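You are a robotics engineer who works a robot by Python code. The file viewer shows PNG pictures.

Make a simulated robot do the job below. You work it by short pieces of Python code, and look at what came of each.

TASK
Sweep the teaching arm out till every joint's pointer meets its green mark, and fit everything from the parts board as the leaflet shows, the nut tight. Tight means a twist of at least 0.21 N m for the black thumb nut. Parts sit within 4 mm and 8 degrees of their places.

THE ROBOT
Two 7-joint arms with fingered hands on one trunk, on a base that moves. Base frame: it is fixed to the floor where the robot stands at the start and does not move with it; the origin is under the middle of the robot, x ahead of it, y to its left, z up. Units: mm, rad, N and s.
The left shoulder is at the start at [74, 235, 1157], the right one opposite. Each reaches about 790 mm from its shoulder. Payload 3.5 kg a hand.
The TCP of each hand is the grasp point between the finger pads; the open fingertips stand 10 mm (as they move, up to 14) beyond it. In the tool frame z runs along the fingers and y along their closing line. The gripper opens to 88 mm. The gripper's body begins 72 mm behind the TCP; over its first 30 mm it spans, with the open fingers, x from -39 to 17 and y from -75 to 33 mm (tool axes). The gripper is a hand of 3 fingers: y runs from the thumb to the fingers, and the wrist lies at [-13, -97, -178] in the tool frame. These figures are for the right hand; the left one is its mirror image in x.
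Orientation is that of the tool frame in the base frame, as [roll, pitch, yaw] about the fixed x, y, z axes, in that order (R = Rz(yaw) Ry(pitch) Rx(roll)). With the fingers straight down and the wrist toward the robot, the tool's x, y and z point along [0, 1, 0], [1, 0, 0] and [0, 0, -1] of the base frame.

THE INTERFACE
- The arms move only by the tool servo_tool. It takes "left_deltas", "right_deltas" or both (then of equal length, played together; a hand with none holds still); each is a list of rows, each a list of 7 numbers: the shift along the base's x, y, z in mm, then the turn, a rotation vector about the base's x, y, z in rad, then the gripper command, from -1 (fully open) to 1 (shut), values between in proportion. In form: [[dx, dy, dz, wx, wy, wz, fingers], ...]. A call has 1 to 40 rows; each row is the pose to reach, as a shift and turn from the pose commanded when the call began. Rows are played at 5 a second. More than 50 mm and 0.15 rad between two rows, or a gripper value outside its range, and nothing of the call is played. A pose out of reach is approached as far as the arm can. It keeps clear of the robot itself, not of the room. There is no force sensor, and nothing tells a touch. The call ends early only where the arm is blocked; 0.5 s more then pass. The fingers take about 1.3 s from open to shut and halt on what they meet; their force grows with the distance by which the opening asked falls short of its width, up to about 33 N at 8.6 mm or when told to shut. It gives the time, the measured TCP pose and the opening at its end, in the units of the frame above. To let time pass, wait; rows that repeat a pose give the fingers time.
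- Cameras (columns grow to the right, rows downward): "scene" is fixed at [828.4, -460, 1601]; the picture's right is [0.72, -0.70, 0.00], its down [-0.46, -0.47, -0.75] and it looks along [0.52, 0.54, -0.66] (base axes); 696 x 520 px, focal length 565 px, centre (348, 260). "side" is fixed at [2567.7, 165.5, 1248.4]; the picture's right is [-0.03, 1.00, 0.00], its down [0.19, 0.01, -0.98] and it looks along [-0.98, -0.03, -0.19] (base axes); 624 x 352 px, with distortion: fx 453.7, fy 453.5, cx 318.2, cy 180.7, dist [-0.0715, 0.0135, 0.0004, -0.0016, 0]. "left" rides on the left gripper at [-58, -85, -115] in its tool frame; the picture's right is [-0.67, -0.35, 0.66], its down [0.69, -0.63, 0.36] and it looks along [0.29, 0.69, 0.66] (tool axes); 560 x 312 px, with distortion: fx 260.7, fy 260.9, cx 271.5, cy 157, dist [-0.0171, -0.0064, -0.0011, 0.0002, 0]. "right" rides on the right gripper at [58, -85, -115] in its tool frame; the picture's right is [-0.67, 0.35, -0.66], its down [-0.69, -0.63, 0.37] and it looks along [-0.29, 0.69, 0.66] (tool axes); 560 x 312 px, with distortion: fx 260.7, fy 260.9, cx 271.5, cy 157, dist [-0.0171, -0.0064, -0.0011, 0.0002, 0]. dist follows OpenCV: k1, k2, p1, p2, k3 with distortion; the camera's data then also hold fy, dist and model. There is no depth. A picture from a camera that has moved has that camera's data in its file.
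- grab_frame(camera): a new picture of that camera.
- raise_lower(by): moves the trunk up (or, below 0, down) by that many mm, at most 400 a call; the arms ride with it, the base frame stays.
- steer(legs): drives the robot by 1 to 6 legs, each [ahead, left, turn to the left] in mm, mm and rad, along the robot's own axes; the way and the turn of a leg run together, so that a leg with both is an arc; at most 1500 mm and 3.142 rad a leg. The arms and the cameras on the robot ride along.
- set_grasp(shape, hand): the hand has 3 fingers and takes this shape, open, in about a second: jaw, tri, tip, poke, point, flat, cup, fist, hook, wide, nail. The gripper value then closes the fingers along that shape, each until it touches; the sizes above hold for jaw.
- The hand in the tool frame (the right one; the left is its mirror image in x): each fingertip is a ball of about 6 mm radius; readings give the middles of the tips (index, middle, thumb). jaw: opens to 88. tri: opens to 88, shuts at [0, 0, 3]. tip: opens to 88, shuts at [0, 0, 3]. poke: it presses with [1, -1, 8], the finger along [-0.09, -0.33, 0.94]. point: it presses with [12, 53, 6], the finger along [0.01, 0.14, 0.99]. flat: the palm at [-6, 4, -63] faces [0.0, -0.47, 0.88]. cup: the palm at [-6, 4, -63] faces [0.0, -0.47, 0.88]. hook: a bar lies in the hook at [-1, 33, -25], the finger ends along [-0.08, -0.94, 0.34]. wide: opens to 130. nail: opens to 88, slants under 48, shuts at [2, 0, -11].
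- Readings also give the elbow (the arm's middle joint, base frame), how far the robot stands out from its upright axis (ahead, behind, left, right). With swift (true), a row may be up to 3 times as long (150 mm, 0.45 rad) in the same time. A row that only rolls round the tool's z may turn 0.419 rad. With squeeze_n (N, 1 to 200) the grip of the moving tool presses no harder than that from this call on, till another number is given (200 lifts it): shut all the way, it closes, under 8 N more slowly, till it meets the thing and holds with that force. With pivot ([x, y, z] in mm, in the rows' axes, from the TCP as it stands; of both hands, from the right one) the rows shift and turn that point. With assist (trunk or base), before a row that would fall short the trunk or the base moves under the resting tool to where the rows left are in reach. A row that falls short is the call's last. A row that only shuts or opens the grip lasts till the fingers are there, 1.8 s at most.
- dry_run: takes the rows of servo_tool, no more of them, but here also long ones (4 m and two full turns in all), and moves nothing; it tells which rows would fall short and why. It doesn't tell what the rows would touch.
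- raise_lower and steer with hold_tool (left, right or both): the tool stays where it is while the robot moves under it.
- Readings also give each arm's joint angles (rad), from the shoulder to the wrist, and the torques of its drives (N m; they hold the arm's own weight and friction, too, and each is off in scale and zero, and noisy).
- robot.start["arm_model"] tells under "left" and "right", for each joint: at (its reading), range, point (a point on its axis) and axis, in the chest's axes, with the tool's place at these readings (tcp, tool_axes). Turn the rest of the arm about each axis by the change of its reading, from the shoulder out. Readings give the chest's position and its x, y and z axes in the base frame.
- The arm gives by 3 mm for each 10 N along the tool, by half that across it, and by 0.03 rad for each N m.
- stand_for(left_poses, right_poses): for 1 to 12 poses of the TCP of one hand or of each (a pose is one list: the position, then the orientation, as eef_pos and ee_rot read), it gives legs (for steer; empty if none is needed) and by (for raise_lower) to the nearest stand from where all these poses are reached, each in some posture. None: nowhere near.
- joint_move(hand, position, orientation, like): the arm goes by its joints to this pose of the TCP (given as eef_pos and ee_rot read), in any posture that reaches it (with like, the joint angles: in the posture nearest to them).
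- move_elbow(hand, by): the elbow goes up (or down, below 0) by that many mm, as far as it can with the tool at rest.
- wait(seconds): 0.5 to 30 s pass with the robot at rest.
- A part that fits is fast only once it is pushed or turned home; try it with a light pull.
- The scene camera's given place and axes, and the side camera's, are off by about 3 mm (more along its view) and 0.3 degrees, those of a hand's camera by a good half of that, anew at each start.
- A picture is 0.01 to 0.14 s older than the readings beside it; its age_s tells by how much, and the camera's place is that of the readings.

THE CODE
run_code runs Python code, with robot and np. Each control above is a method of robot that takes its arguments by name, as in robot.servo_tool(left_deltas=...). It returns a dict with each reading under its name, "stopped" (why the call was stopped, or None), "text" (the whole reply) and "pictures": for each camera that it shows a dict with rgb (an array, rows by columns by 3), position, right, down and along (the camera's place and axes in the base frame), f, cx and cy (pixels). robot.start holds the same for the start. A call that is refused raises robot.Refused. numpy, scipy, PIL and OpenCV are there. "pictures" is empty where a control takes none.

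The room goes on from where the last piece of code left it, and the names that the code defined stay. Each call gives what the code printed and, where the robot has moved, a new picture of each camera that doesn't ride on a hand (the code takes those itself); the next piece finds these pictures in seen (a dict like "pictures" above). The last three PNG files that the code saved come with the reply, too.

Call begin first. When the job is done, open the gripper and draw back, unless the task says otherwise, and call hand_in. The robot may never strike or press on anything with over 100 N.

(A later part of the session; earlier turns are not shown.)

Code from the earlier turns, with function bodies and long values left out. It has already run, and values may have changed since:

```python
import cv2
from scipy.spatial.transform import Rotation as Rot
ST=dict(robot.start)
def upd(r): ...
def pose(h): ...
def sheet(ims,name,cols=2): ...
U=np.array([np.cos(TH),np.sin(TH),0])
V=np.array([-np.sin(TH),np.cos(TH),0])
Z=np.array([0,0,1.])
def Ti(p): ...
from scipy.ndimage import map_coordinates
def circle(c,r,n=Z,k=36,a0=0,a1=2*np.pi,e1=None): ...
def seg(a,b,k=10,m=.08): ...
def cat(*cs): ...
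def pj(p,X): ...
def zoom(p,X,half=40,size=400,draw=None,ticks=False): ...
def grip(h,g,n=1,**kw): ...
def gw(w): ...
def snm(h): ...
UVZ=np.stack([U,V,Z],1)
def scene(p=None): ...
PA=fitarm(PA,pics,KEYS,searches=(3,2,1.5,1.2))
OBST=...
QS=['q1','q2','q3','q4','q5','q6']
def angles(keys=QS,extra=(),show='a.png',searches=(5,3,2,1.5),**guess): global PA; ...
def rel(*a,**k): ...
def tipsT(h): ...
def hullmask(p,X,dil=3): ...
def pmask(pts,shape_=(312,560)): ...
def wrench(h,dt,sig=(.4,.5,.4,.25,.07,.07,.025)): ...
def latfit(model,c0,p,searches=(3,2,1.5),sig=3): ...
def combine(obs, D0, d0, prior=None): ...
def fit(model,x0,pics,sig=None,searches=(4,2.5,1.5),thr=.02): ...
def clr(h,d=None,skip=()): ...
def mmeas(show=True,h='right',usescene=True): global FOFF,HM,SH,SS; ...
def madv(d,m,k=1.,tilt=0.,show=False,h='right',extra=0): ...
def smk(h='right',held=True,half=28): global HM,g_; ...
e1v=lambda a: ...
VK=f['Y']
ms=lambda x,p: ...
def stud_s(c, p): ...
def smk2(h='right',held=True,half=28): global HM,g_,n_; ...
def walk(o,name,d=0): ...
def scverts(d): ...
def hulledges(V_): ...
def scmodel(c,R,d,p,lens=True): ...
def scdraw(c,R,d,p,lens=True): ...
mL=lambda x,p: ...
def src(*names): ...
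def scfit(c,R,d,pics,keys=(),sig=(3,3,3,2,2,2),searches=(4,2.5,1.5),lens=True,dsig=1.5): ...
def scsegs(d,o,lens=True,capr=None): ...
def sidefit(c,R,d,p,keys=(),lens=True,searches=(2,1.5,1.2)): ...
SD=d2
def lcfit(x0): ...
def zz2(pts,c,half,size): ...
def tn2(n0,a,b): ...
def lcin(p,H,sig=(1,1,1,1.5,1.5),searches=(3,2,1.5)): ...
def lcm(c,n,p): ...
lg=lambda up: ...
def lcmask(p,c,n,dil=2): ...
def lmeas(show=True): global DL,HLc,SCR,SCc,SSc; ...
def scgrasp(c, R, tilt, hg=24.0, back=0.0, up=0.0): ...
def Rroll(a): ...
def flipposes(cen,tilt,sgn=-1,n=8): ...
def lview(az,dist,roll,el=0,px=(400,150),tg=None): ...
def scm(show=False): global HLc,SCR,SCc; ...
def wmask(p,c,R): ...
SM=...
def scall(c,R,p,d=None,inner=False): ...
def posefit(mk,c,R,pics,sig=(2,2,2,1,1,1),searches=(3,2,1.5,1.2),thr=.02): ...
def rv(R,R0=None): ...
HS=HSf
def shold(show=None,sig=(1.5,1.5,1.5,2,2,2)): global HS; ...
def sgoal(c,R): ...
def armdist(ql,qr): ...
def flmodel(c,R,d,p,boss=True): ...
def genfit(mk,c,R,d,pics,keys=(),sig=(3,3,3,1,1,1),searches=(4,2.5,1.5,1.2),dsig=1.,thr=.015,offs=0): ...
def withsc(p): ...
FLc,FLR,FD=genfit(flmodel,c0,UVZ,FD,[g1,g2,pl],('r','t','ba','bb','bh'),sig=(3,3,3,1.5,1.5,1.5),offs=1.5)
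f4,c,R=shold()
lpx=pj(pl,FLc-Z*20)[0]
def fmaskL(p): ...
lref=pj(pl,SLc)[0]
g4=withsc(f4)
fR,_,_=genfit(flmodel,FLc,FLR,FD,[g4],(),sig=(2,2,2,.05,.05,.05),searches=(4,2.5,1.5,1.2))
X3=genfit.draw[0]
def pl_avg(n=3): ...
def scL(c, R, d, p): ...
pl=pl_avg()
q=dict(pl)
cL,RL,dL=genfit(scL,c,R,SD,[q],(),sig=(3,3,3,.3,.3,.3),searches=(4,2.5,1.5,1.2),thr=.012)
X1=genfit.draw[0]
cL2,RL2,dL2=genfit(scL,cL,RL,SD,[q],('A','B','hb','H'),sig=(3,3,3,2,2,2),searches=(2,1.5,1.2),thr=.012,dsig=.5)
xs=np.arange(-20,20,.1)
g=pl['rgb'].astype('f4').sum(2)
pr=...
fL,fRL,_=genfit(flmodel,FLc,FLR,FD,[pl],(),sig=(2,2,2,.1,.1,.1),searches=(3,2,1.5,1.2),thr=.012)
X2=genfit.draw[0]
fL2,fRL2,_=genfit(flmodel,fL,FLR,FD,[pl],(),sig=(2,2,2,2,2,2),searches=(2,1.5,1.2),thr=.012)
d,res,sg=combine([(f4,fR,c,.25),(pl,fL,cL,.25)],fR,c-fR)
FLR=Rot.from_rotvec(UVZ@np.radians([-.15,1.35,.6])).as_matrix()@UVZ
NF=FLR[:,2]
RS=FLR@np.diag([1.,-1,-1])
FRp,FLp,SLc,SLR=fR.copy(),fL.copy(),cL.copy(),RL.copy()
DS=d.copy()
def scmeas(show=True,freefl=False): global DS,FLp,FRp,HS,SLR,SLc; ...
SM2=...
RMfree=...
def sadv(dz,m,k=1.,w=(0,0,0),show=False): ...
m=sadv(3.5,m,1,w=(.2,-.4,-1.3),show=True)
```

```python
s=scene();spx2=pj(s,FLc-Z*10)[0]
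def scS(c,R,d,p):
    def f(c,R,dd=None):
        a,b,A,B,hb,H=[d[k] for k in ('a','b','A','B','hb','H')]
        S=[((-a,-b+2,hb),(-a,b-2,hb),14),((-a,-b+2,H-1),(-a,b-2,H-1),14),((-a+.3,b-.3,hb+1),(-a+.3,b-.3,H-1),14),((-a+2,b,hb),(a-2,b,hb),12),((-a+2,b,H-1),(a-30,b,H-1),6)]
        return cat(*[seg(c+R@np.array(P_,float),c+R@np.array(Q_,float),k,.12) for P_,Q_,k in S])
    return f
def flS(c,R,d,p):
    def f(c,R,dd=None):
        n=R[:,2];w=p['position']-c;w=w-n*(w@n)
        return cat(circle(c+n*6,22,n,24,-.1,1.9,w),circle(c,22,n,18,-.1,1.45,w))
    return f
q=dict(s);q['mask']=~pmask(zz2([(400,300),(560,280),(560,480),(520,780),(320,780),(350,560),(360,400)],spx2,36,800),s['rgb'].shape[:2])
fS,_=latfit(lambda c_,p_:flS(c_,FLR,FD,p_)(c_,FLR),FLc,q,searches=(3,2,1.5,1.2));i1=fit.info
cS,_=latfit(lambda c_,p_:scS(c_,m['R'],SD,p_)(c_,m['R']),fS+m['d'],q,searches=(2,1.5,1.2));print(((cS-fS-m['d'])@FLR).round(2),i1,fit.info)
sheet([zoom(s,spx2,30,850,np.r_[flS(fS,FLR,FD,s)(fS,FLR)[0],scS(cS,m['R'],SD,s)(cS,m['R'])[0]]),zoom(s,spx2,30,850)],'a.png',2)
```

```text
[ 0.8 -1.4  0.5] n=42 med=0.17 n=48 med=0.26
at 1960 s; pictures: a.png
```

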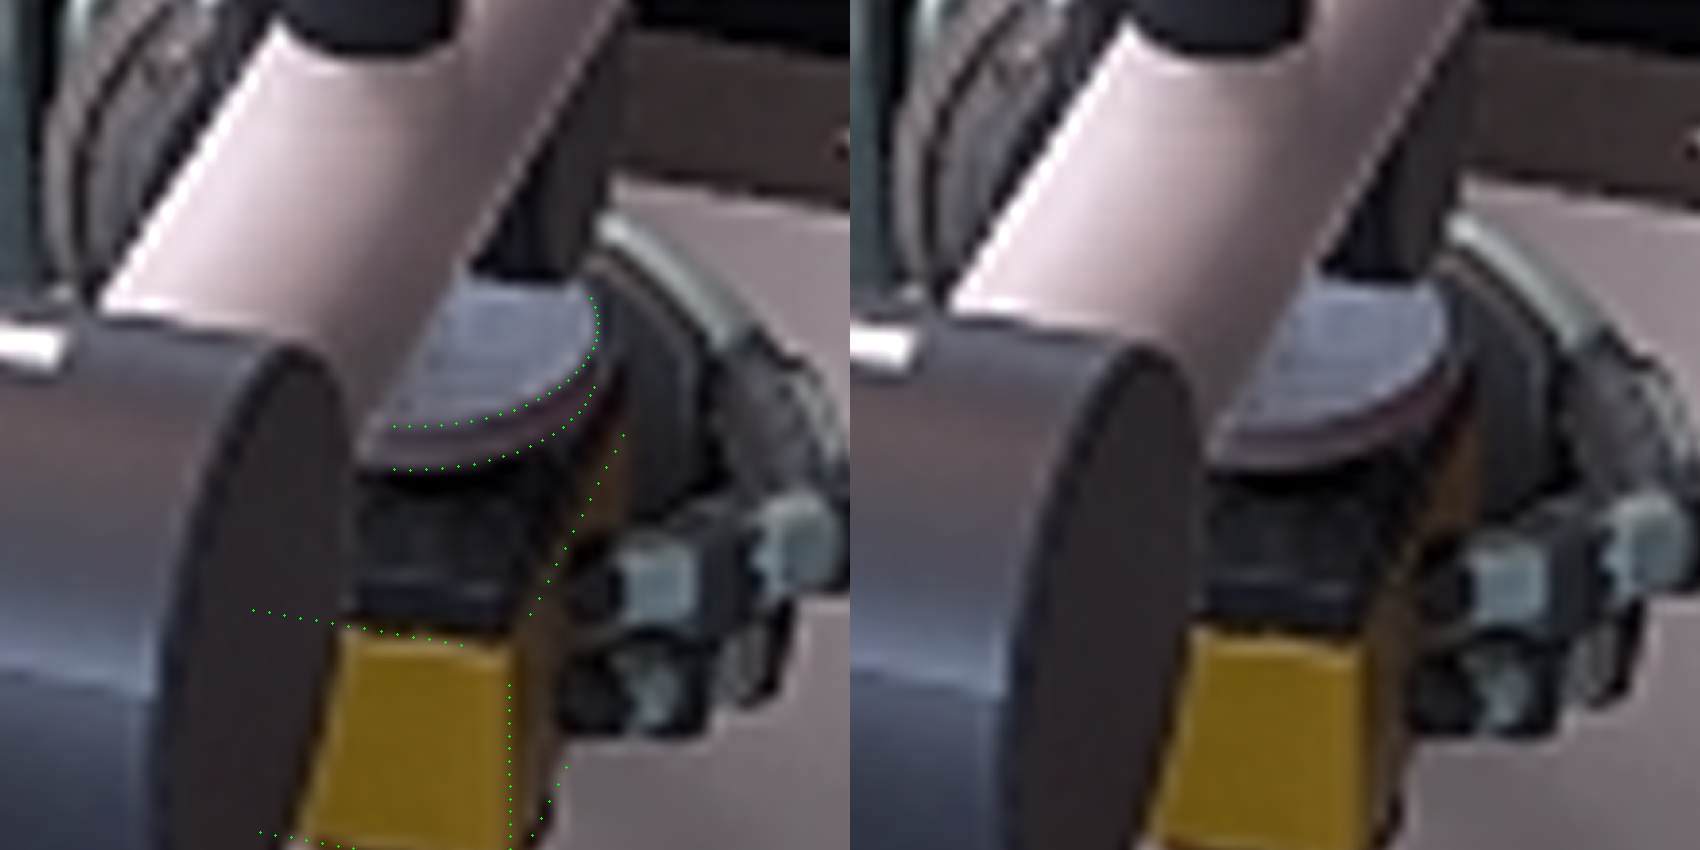

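```python
m['d']=m['d']+FLR@[.2,-.25,0]
m=sadv(1.5,m,1,w=(.5,0,0));tq0=np.array(ST['right_joint torques']);FL0=FLp.copy()
for k in range(4):
    m=sadv(1.3,m,0,show=False);F=wrench('right',np.array(ST['right_joint torques'])-tq0);print('   F',F[0],'flange moved',((FLp-FL0)@UVZ).round(1))
    if F[0][2]>3.5 or np.linalg.norm(FLp-FL0)>1.5: break
m=scmeas(True)
```

```text
d [0.1, -0.76, -9.04] res [-0.0, -0.5, -0.3, 0.3] R [-1.4, -2.1, -7.6] L [-2.3, 2.4, -9.0] rot [3.3, -0.3, -0.8] [2.7, -0.0, -0.2] flL [-365.5  236.1 1064.6] HS [-24.2, 1.9, 7.5] n=136 med=0.18 n=18 med=0.28 n=69 med=0.12 n=51 med=0.18 w 27.5
d [-0.56, -0.14, -8.48] res [-0.1, -1.4, -0.8, 0.9] R [-1.3, -0.8, -8.2] L [-3.0, 3.1, -8.3] rot [1.8, -0.7, -0.3] [1.3, -0.2, 0.4] flL [-365.6  236.3 1064.6] HS [-23.6, 1.4, 7.7] n=135 med=0.24 n=17 med=0.28 n=77 med=0.14 n=52 med=0.20 w 27.8
   F [-0.  -0.   0.2] flange moved [-0.2  0.2 -0. ]
d [-0.22, 0.09, -7.2] res [-0.0, -1.1, -0.6, 0.7] R [-1.4, -1.0, -6.3] L [-2.5, 3.1, -7.1] rot [1.1, -0.6, -0.2] [0.4, -0.1, 0.5] flL [-365.8  236.4 1064.7] HS [-23.4, 1.1, 7.9] n=137 med=0.18 n=15 med=0.23 n=70 med=0.11 n=51 med=0.20 w 27.8
   F [1.1 0.5 0.4] flange moved [-0.3  0.3  0.1]
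d [-0.39, 0.15, -7.2] res [-0.1, -1.4, -0.8, 0.9] R [-1.4, -0.8, -6.6] L [-2.7, 3.2, -7.0] rot [1.0, -0.6, -0.1] [0.4, -0.3, 0.5] flL [-365.9  236.6 1064.5] HS [-23.4, 1.0, 7.9] n=135 med=0.20 n=17 med=0.32 n=71 med=0.09 n=51 med=0.21 w 27.8
   F [1.3 0.4 0.2] flange moved [-0.4  0.5 -0. ]
d [0.22, -0.33, -5.71] res [-0.0, -0.4, -0.2, 0.2] R [-1.0, -1.5, -4.5] L [-2.4, 3.0, -5.7] rot [1.0, -0.4, -0.1] [0.4, 0.1, 0.5] flL [-365.9  236.6 1064.6] HS [-23.4, 1.3, 8.1] n=137 med=0.25 n=16 med=0.18 n=71 med=0.11 n=48 med=0.23 w 27.8
   F [1.8 0.7 0.8] flange moved [-0.4  0.5 -0. ]
d [0.26, -0.36, -5.7] res [-0.0, -0.2, -0.1, 0.2] R [-1.0, -1.5, -4.4] L [-2.5, 3.1, -5.7] rot [1.0, -0.4, -0.2] [0.4, 0.1, 0.5] flL [-365.9  236.6 1064.6] HS [-23.4, 1.3, 8.0] n=137 med=0.25 n=16 med=0.16 n=72 med=0.10 n=48 med=0.23 w 27.8
at 1964 s; pictures: scene, side, a.png
```

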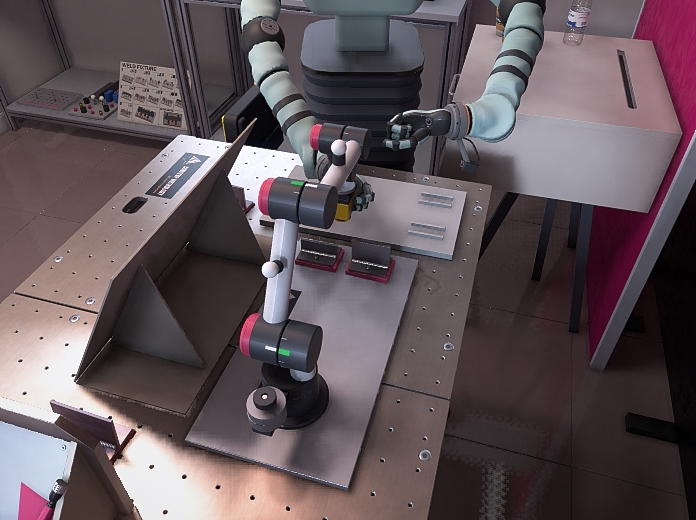

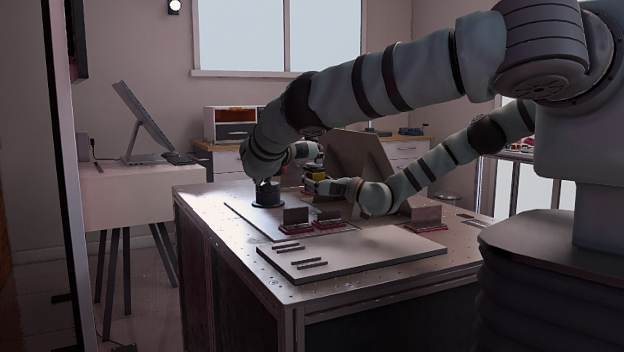

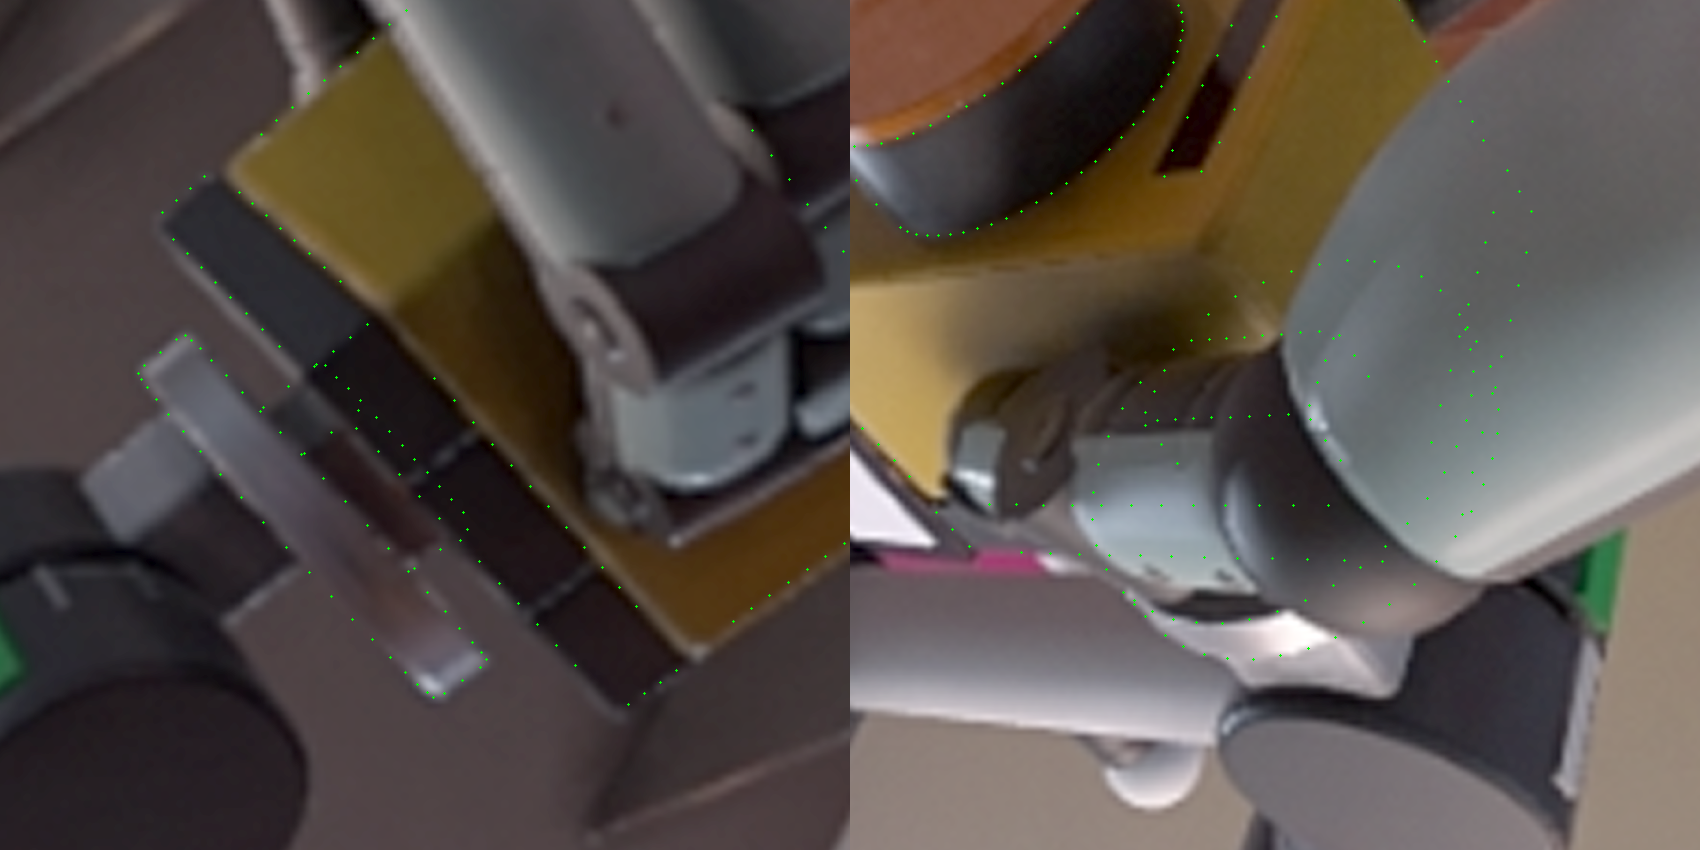

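```python
def lmeas2(show=False):
    global FLp,SLc,SLR
    l=pl_avg();q=dict(l);q['mask']=fmaskL(l)
    SLc,SLR,_=genfit(scL,SLc,SLR,SD,[q],(),sig=(.5,.5,2,.3,.3,.1),searches=(3.5,2.5,1.5,1.2),thr=.012);i3=fit.info;X1=genfit.draw[0]
    q=dict(l);q['mask']=hullmask(l,np.r_[scverts(SD),[[sx*28,sy*19,0] for sx in(1,-1) for sy in(1,-1)]]@SLR.T+SLc,2)
    FLp,fRL,_=genfit(flmodel,FLp,FLR,FD,[q],(),sig=(.5,.5,1,.1,.1,.1),searches=(2,1.5,1.2),thr=.012);X2=genfit.draw[0]
    d=(SLc-FLp)@FLR;F=wrench('right',np.array(ST['right_joint torques'])-tq0)
    print('gap %.2f'%-d[2],'lat %.2f'%(d[0]*.79+d[1]*.62),'rot',rv(SLR,RS),'flange moved',((FLp-FL0)@UVZ).round(1).tolist(),'F',F[0].tolist(),i3,fit.info,'w',ST['right_grip_width'])
    if show: zoom.gamma=.7;sheet([zoom(l,FLc-Z*8,50,800,np.r_[X1,X2]),zoom(l,FLc-Z*8,50,800)],'a.png',2);zoom.gamma=1
    return -d[2],F[0]
for k in range(7):
    rel('right',NF*1.3,tf=False,n=2,quiet=True);gap,F=lmeas2()
    if F[2]>5.5 or np.linalg.norm(FLp-FL0)>2: break
lmeas2(True);shold()
```

```text
gap 3.95 lat 0.23 rot [0.4, 0.0, 0.6] flange moved [-0.4, 0.5, 0.0] F [1.6, -0.5, 1.1] n=69 med=0.12 n=49 med=0.24 w 27.8
gap 2.25 lat 0.03 rot [0.3, -0.1, 0.6] flange moved [-0.3, 0.5, -0.1] F [0.9, 1.2, 0.5] n=72 med=0.10 n=26 med=0.18 w 27.8
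gap 0.95 lat 0.12 rot [0.1, 0.1, 0.6] flange moved [-0.3, 0.5, -0.1] F [1.4, 1.1, 1.3] n=71 med=0.16 n=24 med=0.16 w 27.8
gap 1.14 lat 0.32 rot [-0.0, 0.0, 0.7] flange moved [-0.7, 0.1, -1.2] F [1.9, 1.7, 5.6] n=76 med=0.14 n=24 med=0.18 w 27.8
gap 1.15 lat 0.39 rot [-0.1, -0.1, 0.7] flange moved [-0.7, 0.0, -1.3] F [1.9, 1.7, 5.6] n=74 med=0.15 n=24 med=0.20 w 27.8
hold [-22.9, 1.0, 7.8] rot in tool [-0.0, -0.2, -0.8] n=137 med=0.21 w 27.8 at [-368.1  236.5 1064.4]
at 1966 s; pictures: scene, side, a.png
```

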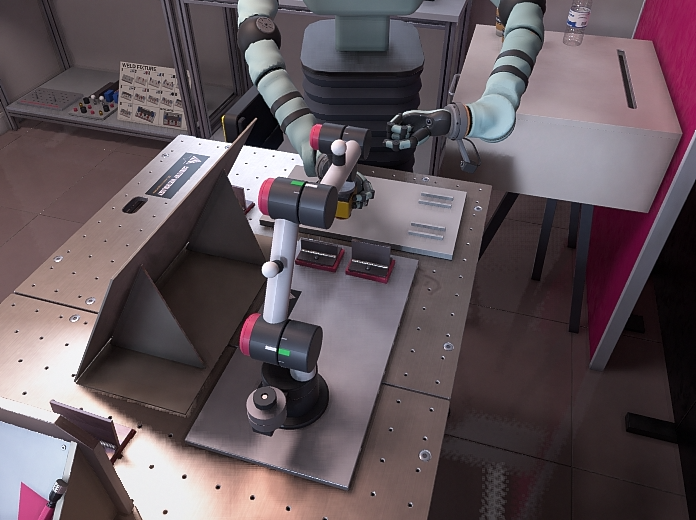

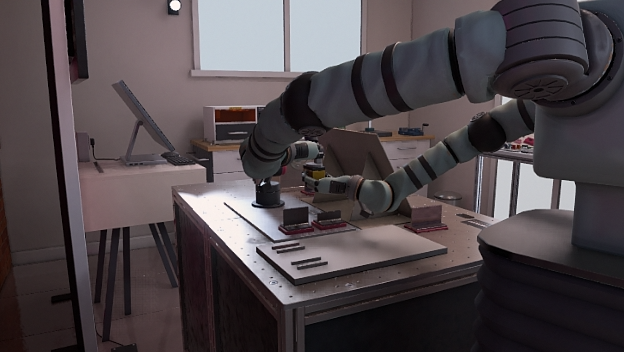

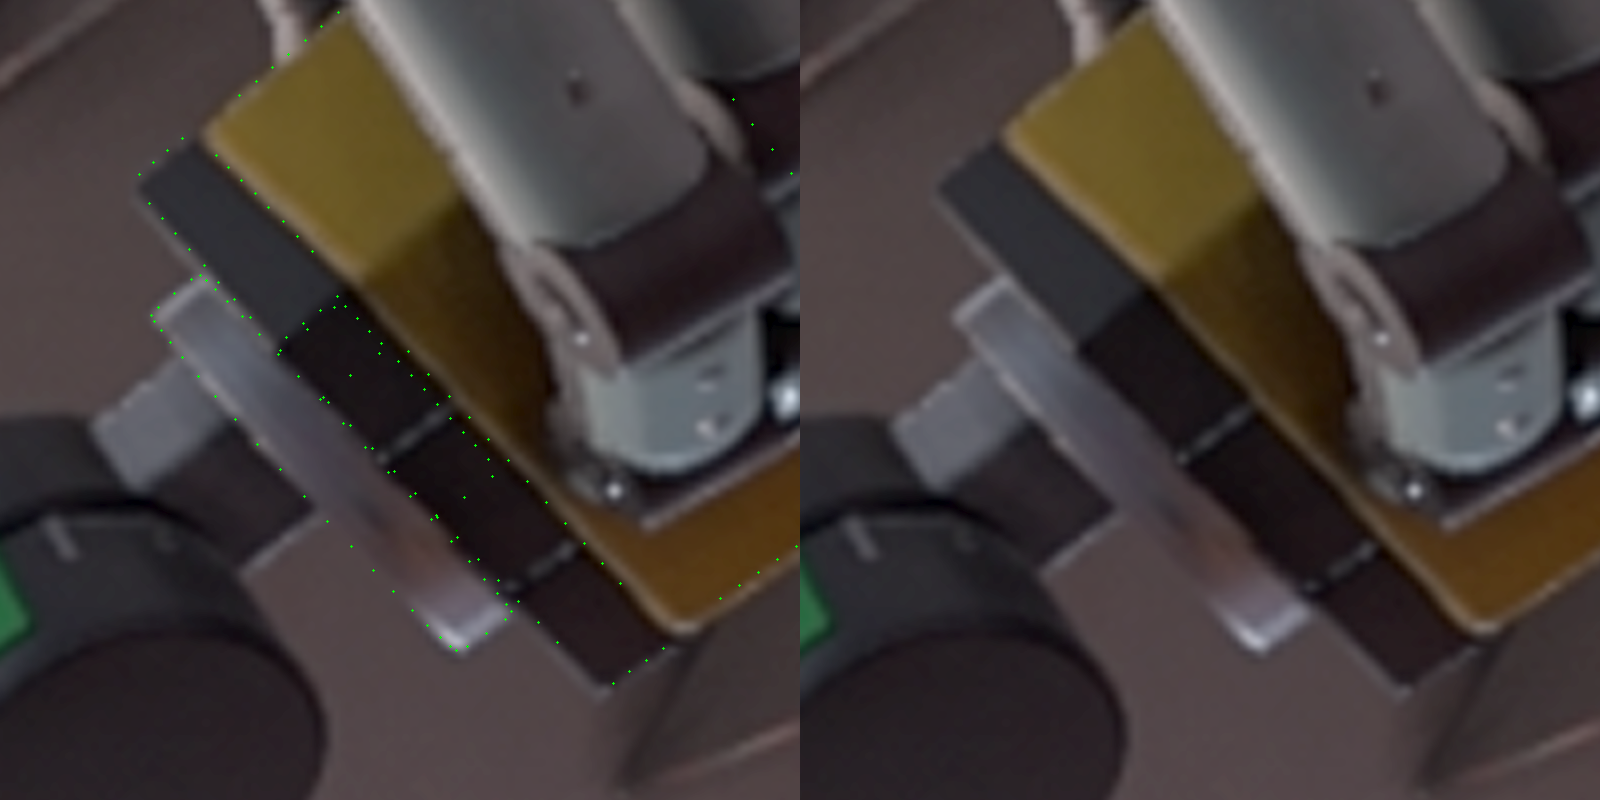

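```python
rel('right',NF*1.0,tf=False,n=2,quiet=True,hold=2);gap,F=lmeas2()
for k in range(8):
    rel('right',-NF*1.0,tf=False,n=2,quiet=True);gap,F=lmeas2()
    if F[2]<-3.2 or gap>2.5: break
lmeas2(True);shold()
```

```text
gap 1.31 lat 0.23 rot [-0.3, -0.1, 0.8] flange moved [-0.6, 0.1, -1.1] F [1.5, 2.7, 6.9] n=75 med=0.18 n=24 med=0.18 w 27.8
gap 1.31 lat 0.31 rot [-0.4, -0.1, 0.9] flange moved [-0.5, 0.1, -0.9] F [0.5, -0.3, 4.9] n=72 med=0.21 n=24 med=0.18 w 27.9
gap 1.33 lat 0.21 rot [-0.4, -0.0, 0.9] flange moved [-0.6, 0.1, -0.9] F [0.2, 1.2, 0.4] n=75 med=0.22 n=24 med=0.15 w 27.9
gap 1.27 lat 0.34 rot [-0.2, -0.0, 0.9] flange moved [-0.0, 0.5, -0.4] F [-0.5, -2.6, -3.9] n=70 med=0.14 n=24 med=0.14 w 27.9
gap 1.23 lat 0.26 rot [-0.2, 0.0, 0.9] flange moved [0.0, 0.6, -0.4] F [-0.5, -2.6, -3.9] n=71 med=0.15 n=24 med=0.12 w 27.9
hold [-23.6, 0.5, 7.3] rot in tool [-0.2, -0.3, -0.7] n=136 med=0.23 w 27.9 at [-368.5  236.7 1065.3]
at 1970 s; pictures: scene, side, a.png
```

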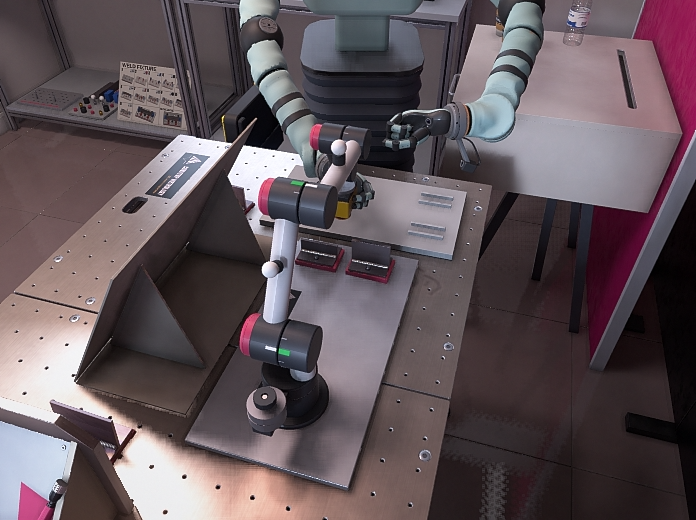

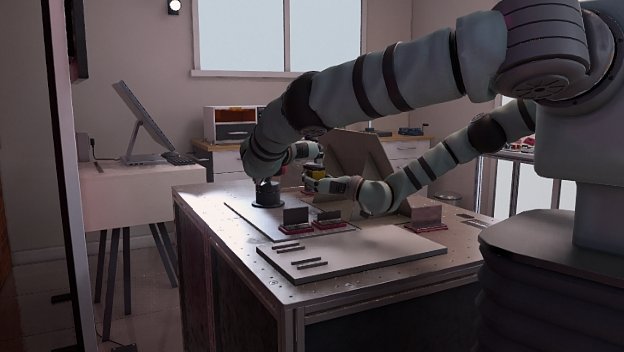

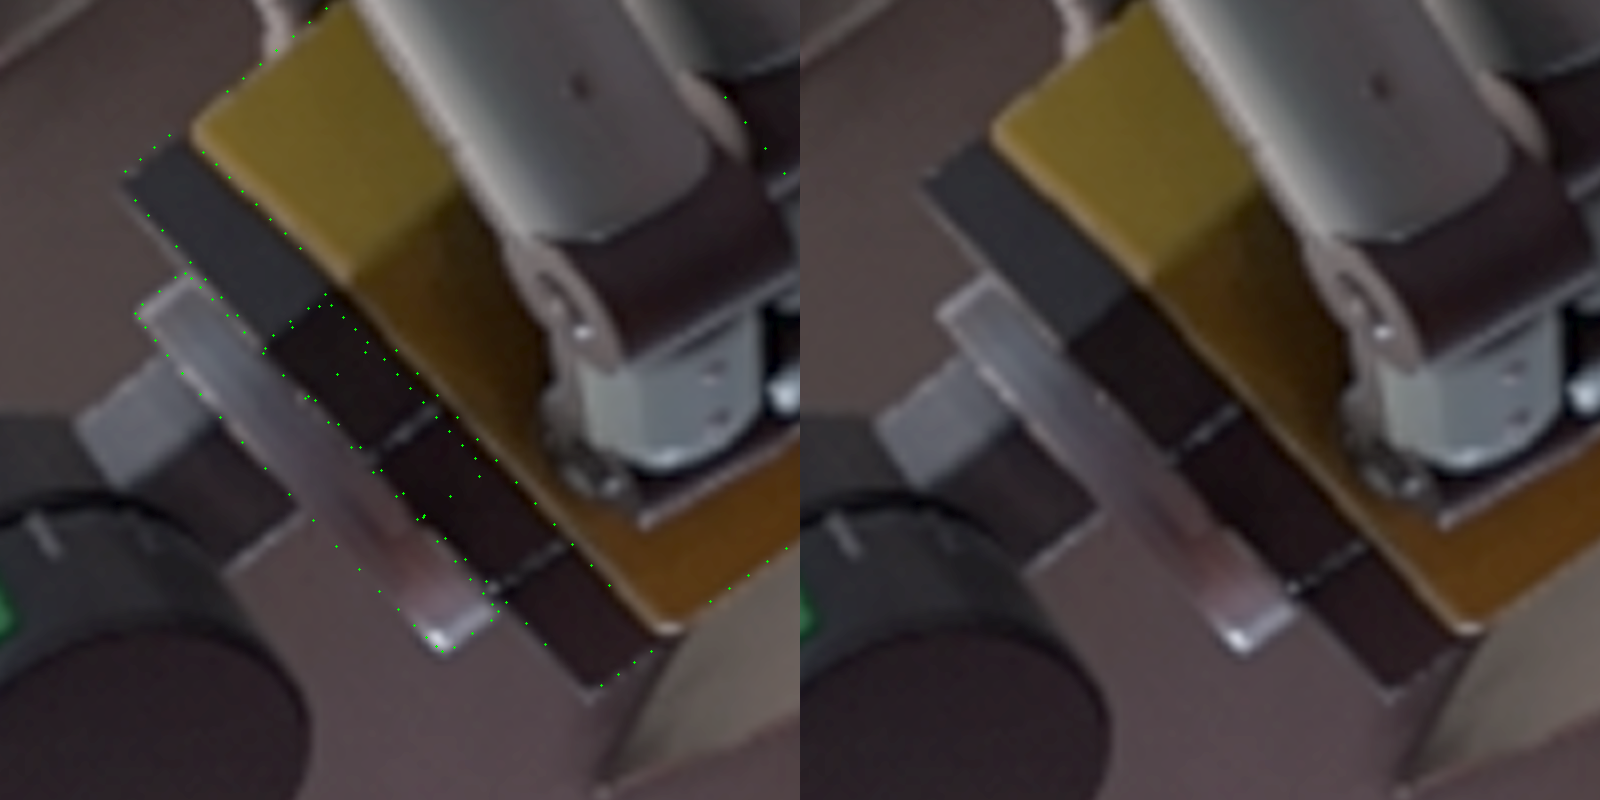

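```python
rel('right',-NF*1.0,tf=False,n=2,quiet=True);gap,F=lmeas2(True);shold()
```

```text
gap 1.22 lat 0.25 rot [-0.2, 0.1, 1.0] flange moved [-0.1, 0.5, -0.4] F [0.6, -2.1, -5.0] n=71 med=0.16 n=24 med=0.12 w 27.8
hold [-23.9, 0.5, 7.4] rot in tool [-0.1, -0.4, -0.7] n=137 med=0.23 w 27.8 at [-368.6  236.7 1065.3]
at 1970 s; pictures: scene, side, a.png
```

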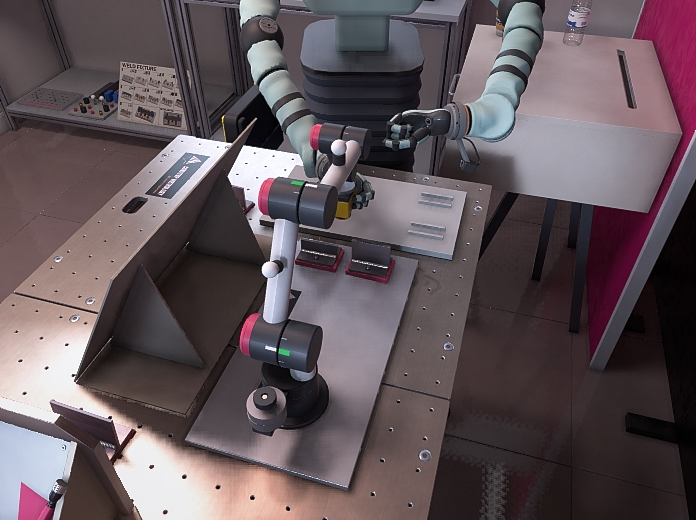

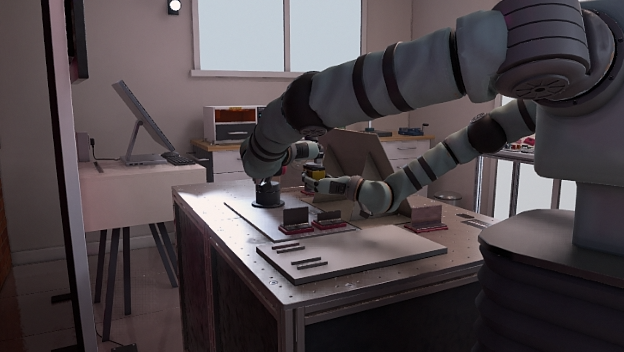

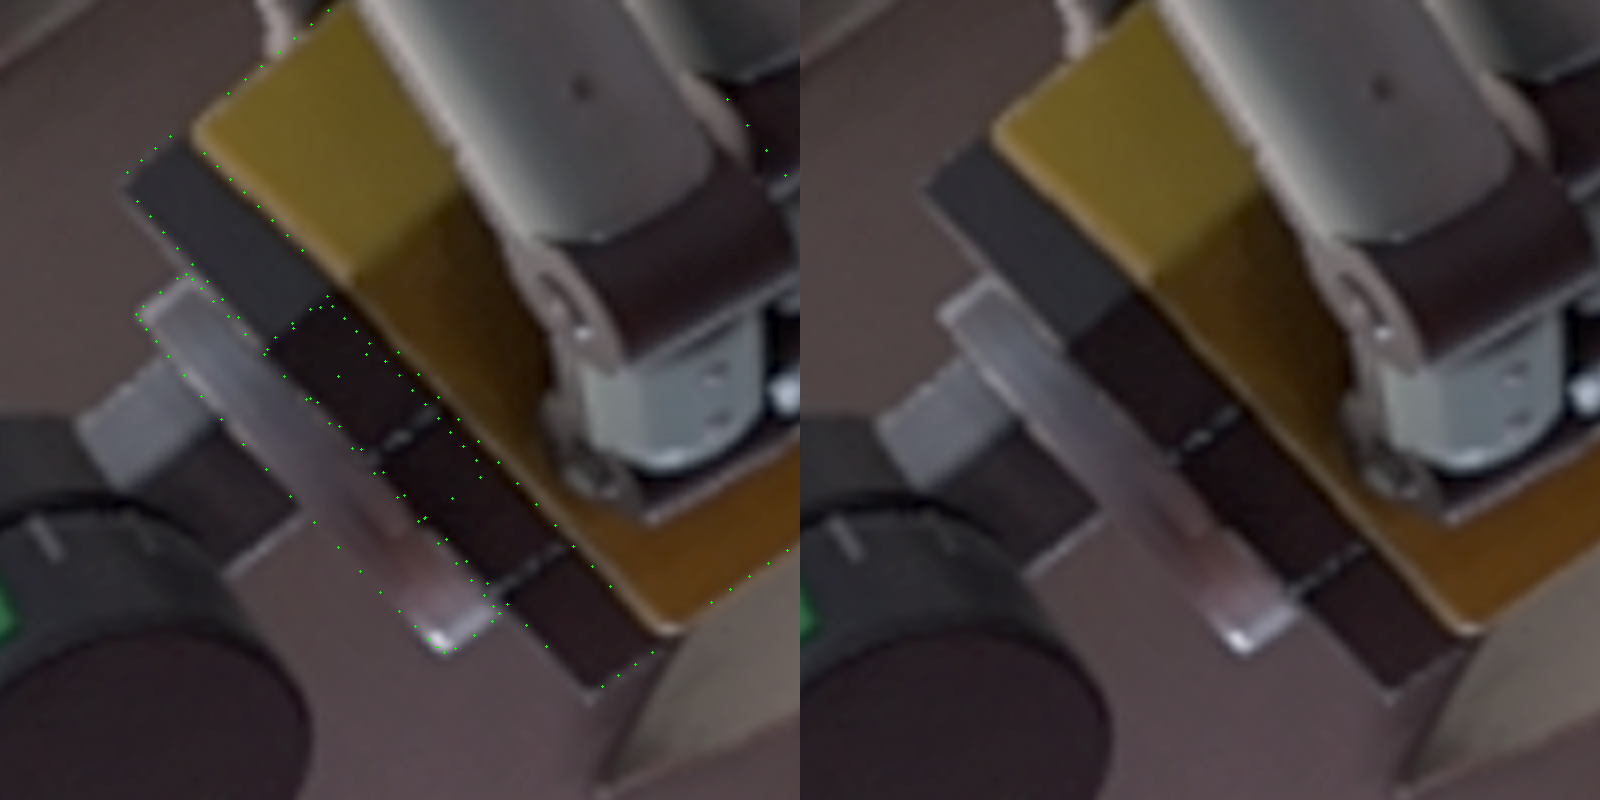

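```python
rel('right',NF*1.6,tf=False,n=2,quiet=True);lmeas2()
grip('right',gw(37),3);lmeas2()
grip('right',gw(58),3,squeeze_n=200);lmeas2(True);print(tipsT('right'))
```

```text
gap 1.19 lat 0.21 rot [-0.2, 0.1, 1.0] flange moved [-0.2, 0.4, -0.5] F [1.6, -1.3, 0.1] n=76 med=0.16 n=24 med=0.19 w 27.8
gap 1.23 lat 0.23 rot [-0.3, 0.0, 1.0] flange moved [-0.2, 0.4, -0.6] F [1.5, 1.4, -0.7] n=76 med=0.23 n=24 med=0.16 w 38.4
gap 1.18 lat 0.38 rot [-0.2, 0.1, 1.0] flange moved [-0.2, 0.4, -0.6] F [0.4, 0.8, -0.7] n=75 med=0.25 n=24 med=0.15 w 57.8
[[-371.2  202.  1033.6]
 [-366.4  201.9 1048. ]
 [-371.1  272.3 1041.1]]
at 1973 s; pictures: scene, side, a.png
```

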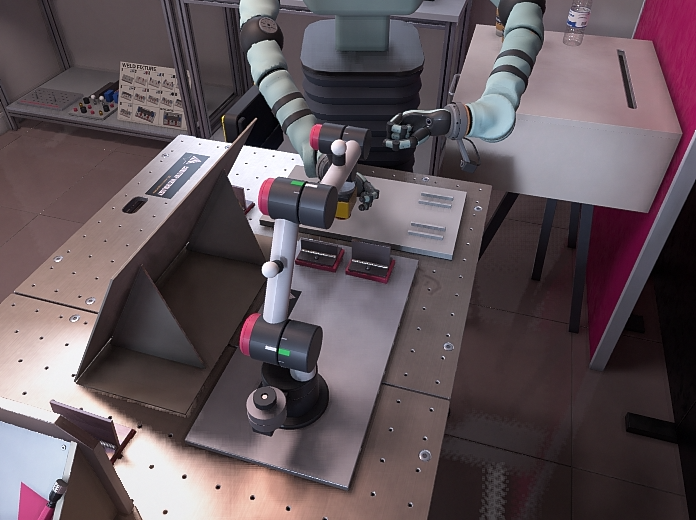

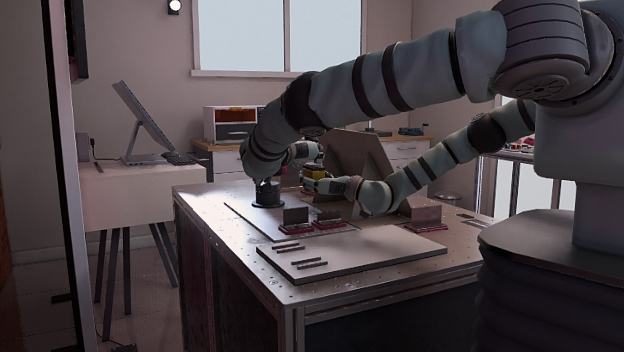

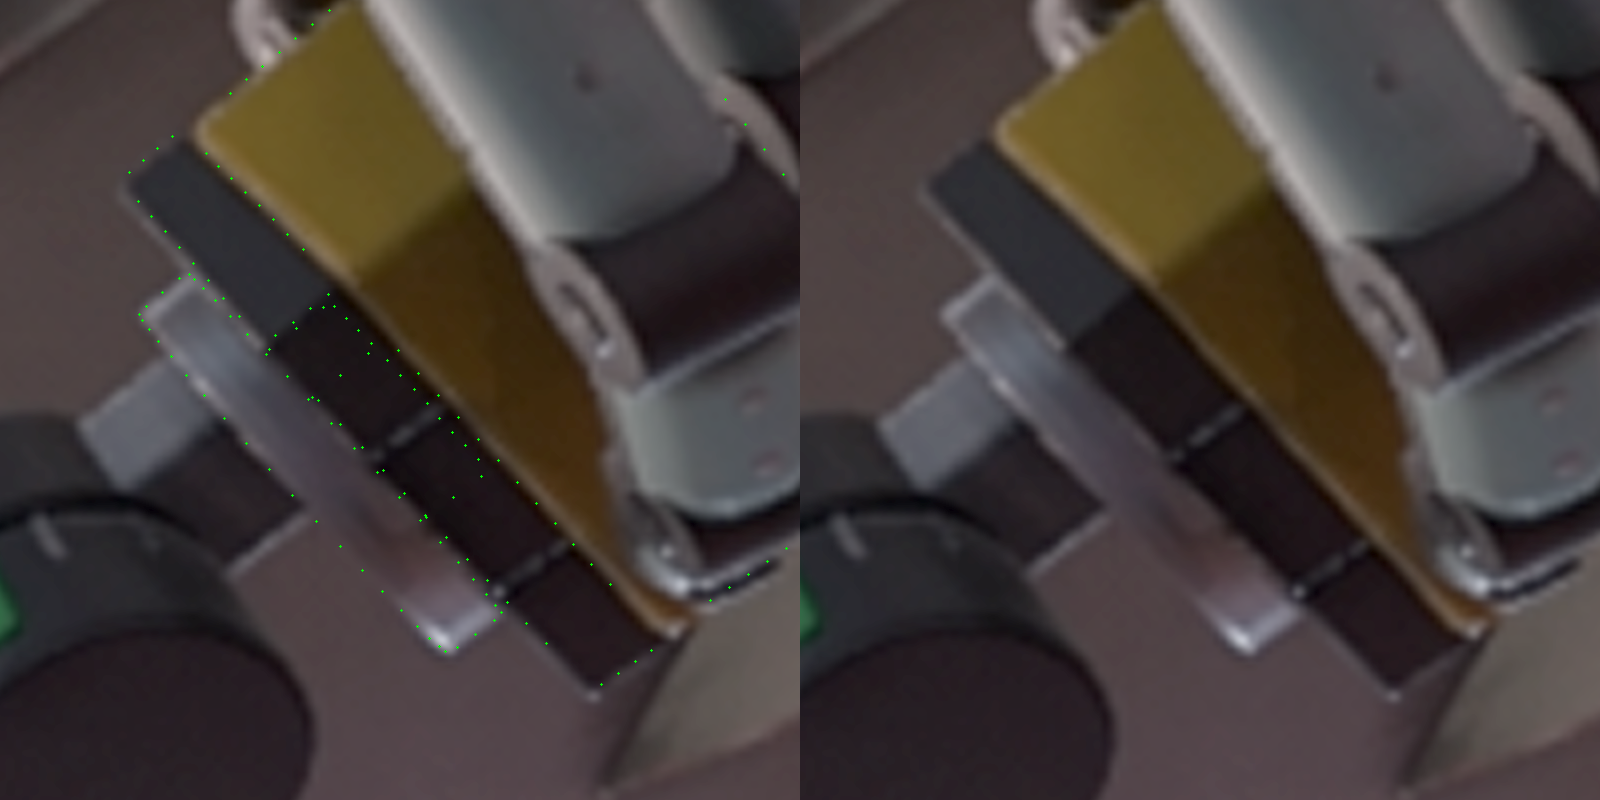

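```python
OBST['scanner']=((-368,237,1037),(30,20,29))
rel('right',(60,0,0),n=8);print(clr('right'));a1=snm('right')
rel('right',(80,10,5),n=6);print(clr('right'));a2=snm('right')
l=pl_avg();lmeas2()
sheet([a1['rgb'],a2['rgb'],l['rgb']],'b.png',2)
zoom.gamma=.75
sheet([zoom(l,FLc-Z*10,75,800),zoom(a2,FLc-Z*10,75,800)],'a.png',2);zoom.gamma=1
```

```text
right T [-307.5  236.8 1039.7] rpy [-0.011, 1.292, -2.625] w 57.8 stop None
(26, 'scanner', 'tip')
right T [-227.8  246.  1044.9] rpy [-0.011, 1.294, -2.625] w 57.8 stop None
(42, 'board', 'cam')
gap 1.23 lat 0.41 rot [-0.0, 0.1, 1.0] flange moved [-0.1, 0.6, -0.5] F [7.5, 2.9, 0.4] n=74 med=0.15 n=24 med=0.16 w 57.8
at 1978 s; pictures: scene, side, b.png, a.png
```

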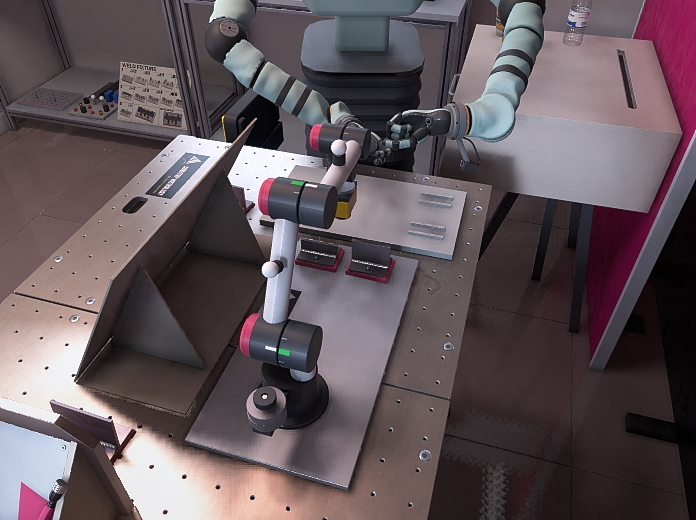

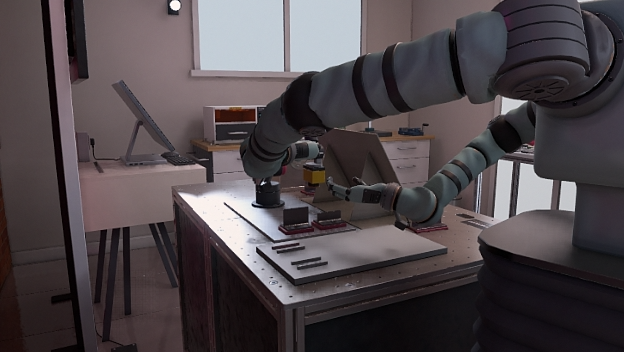

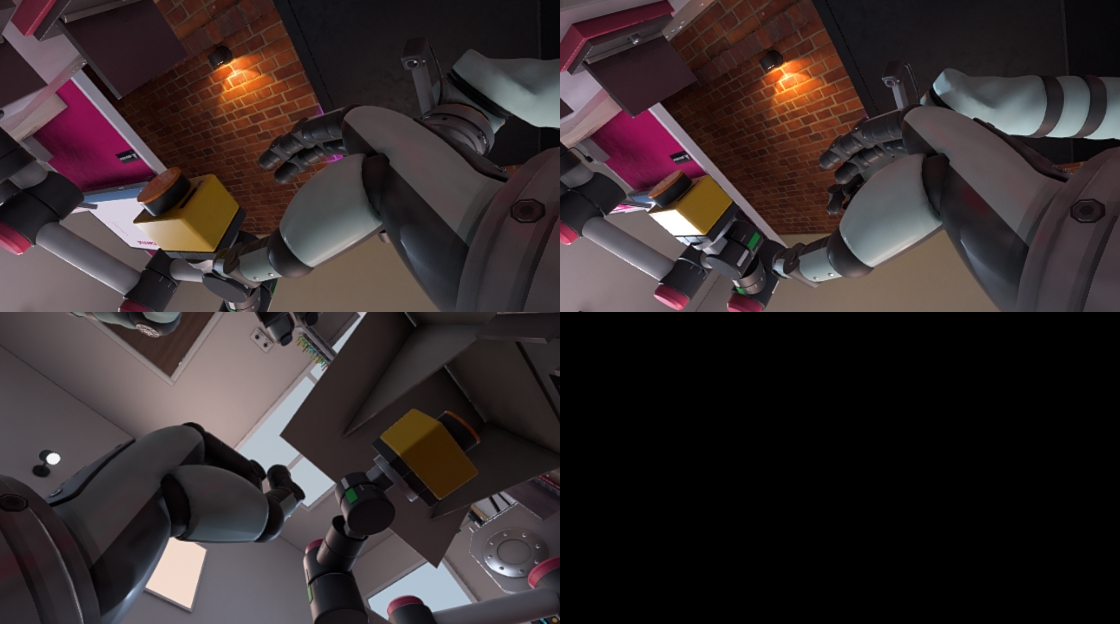

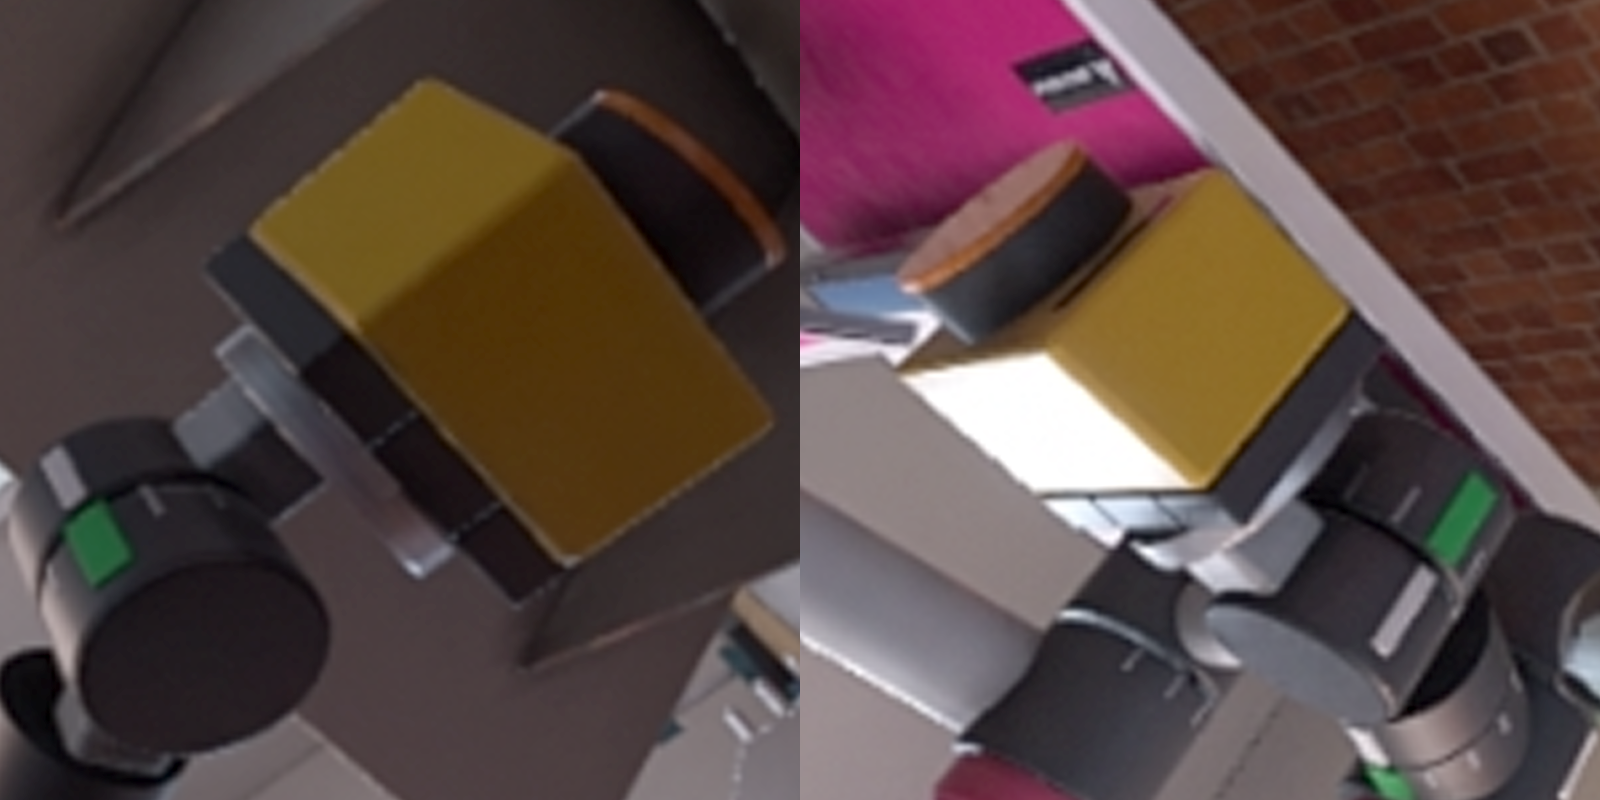

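```python
s0=scene();l0=pl_avg();angles(show=None)
upd(robot.wait(seconds=30))
s1=scene();l1=pl_avg();angles(show='a.png');lmeas2()
def shift(a,b,c,h=40):
    x,y=np.round(c).astype(int);A_=cv2.cvtColor(a['rgb'][y-h:y+h,x-h:x+h],cv2.COLOR_RGB2GRAY).astype('f4');B_=cv2.cvtColor(b['rgb'][y-h:y+h,x-h:x+h],cv2.COLOR_RGB2GRAY).astype('f4')
    M=np.eye(2,3,dtype='f4');cv2.findTransformECC(A_,B_,M,cv2.MOTION_TRANSLATION);return M[:,2].round(2)
print('scanner shift px',shift(l0,l1,pj(l1,FLc-Z*15)[0]),'background',shift(l0,l1,(470,60)))
sheet([zoom(s1,(283,350),32,600),zoom(s1,(305,190),32,600),zoom(s1,(340,135),32,600),zoom(s1,(290,390),45,600),zoom(l1,(312,280),30,600),zoom(a2,(185,285),30,600)],'b.png',3)
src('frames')
```

```text
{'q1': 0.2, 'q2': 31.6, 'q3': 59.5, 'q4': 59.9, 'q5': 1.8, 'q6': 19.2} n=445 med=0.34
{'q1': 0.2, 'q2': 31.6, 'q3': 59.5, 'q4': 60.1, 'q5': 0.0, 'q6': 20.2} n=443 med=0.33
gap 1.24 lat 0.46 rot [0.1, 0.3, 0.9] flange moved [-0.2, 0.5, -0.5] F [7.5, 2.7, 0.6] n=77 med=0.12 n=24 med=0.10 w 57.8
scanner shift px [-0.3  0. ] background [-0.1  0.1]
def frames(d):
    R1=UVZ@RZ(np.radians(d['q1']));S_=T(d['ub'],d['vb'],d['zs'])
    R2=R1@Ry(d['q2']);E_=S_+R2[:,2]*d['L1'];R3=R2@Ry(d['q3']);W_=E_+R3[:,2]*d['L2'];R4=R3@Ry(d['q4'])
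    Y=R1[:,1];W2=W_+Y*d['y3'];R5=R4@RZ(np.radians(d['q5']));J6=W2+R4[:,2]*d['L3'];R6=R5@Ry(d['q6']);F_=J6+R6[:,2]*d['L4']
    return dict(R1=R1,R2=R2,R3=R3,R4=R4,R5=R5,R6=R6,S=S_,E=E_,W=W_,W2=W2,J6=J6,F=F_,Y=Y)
at 2008 s; pictures: scene, side, a.png, b.png
```

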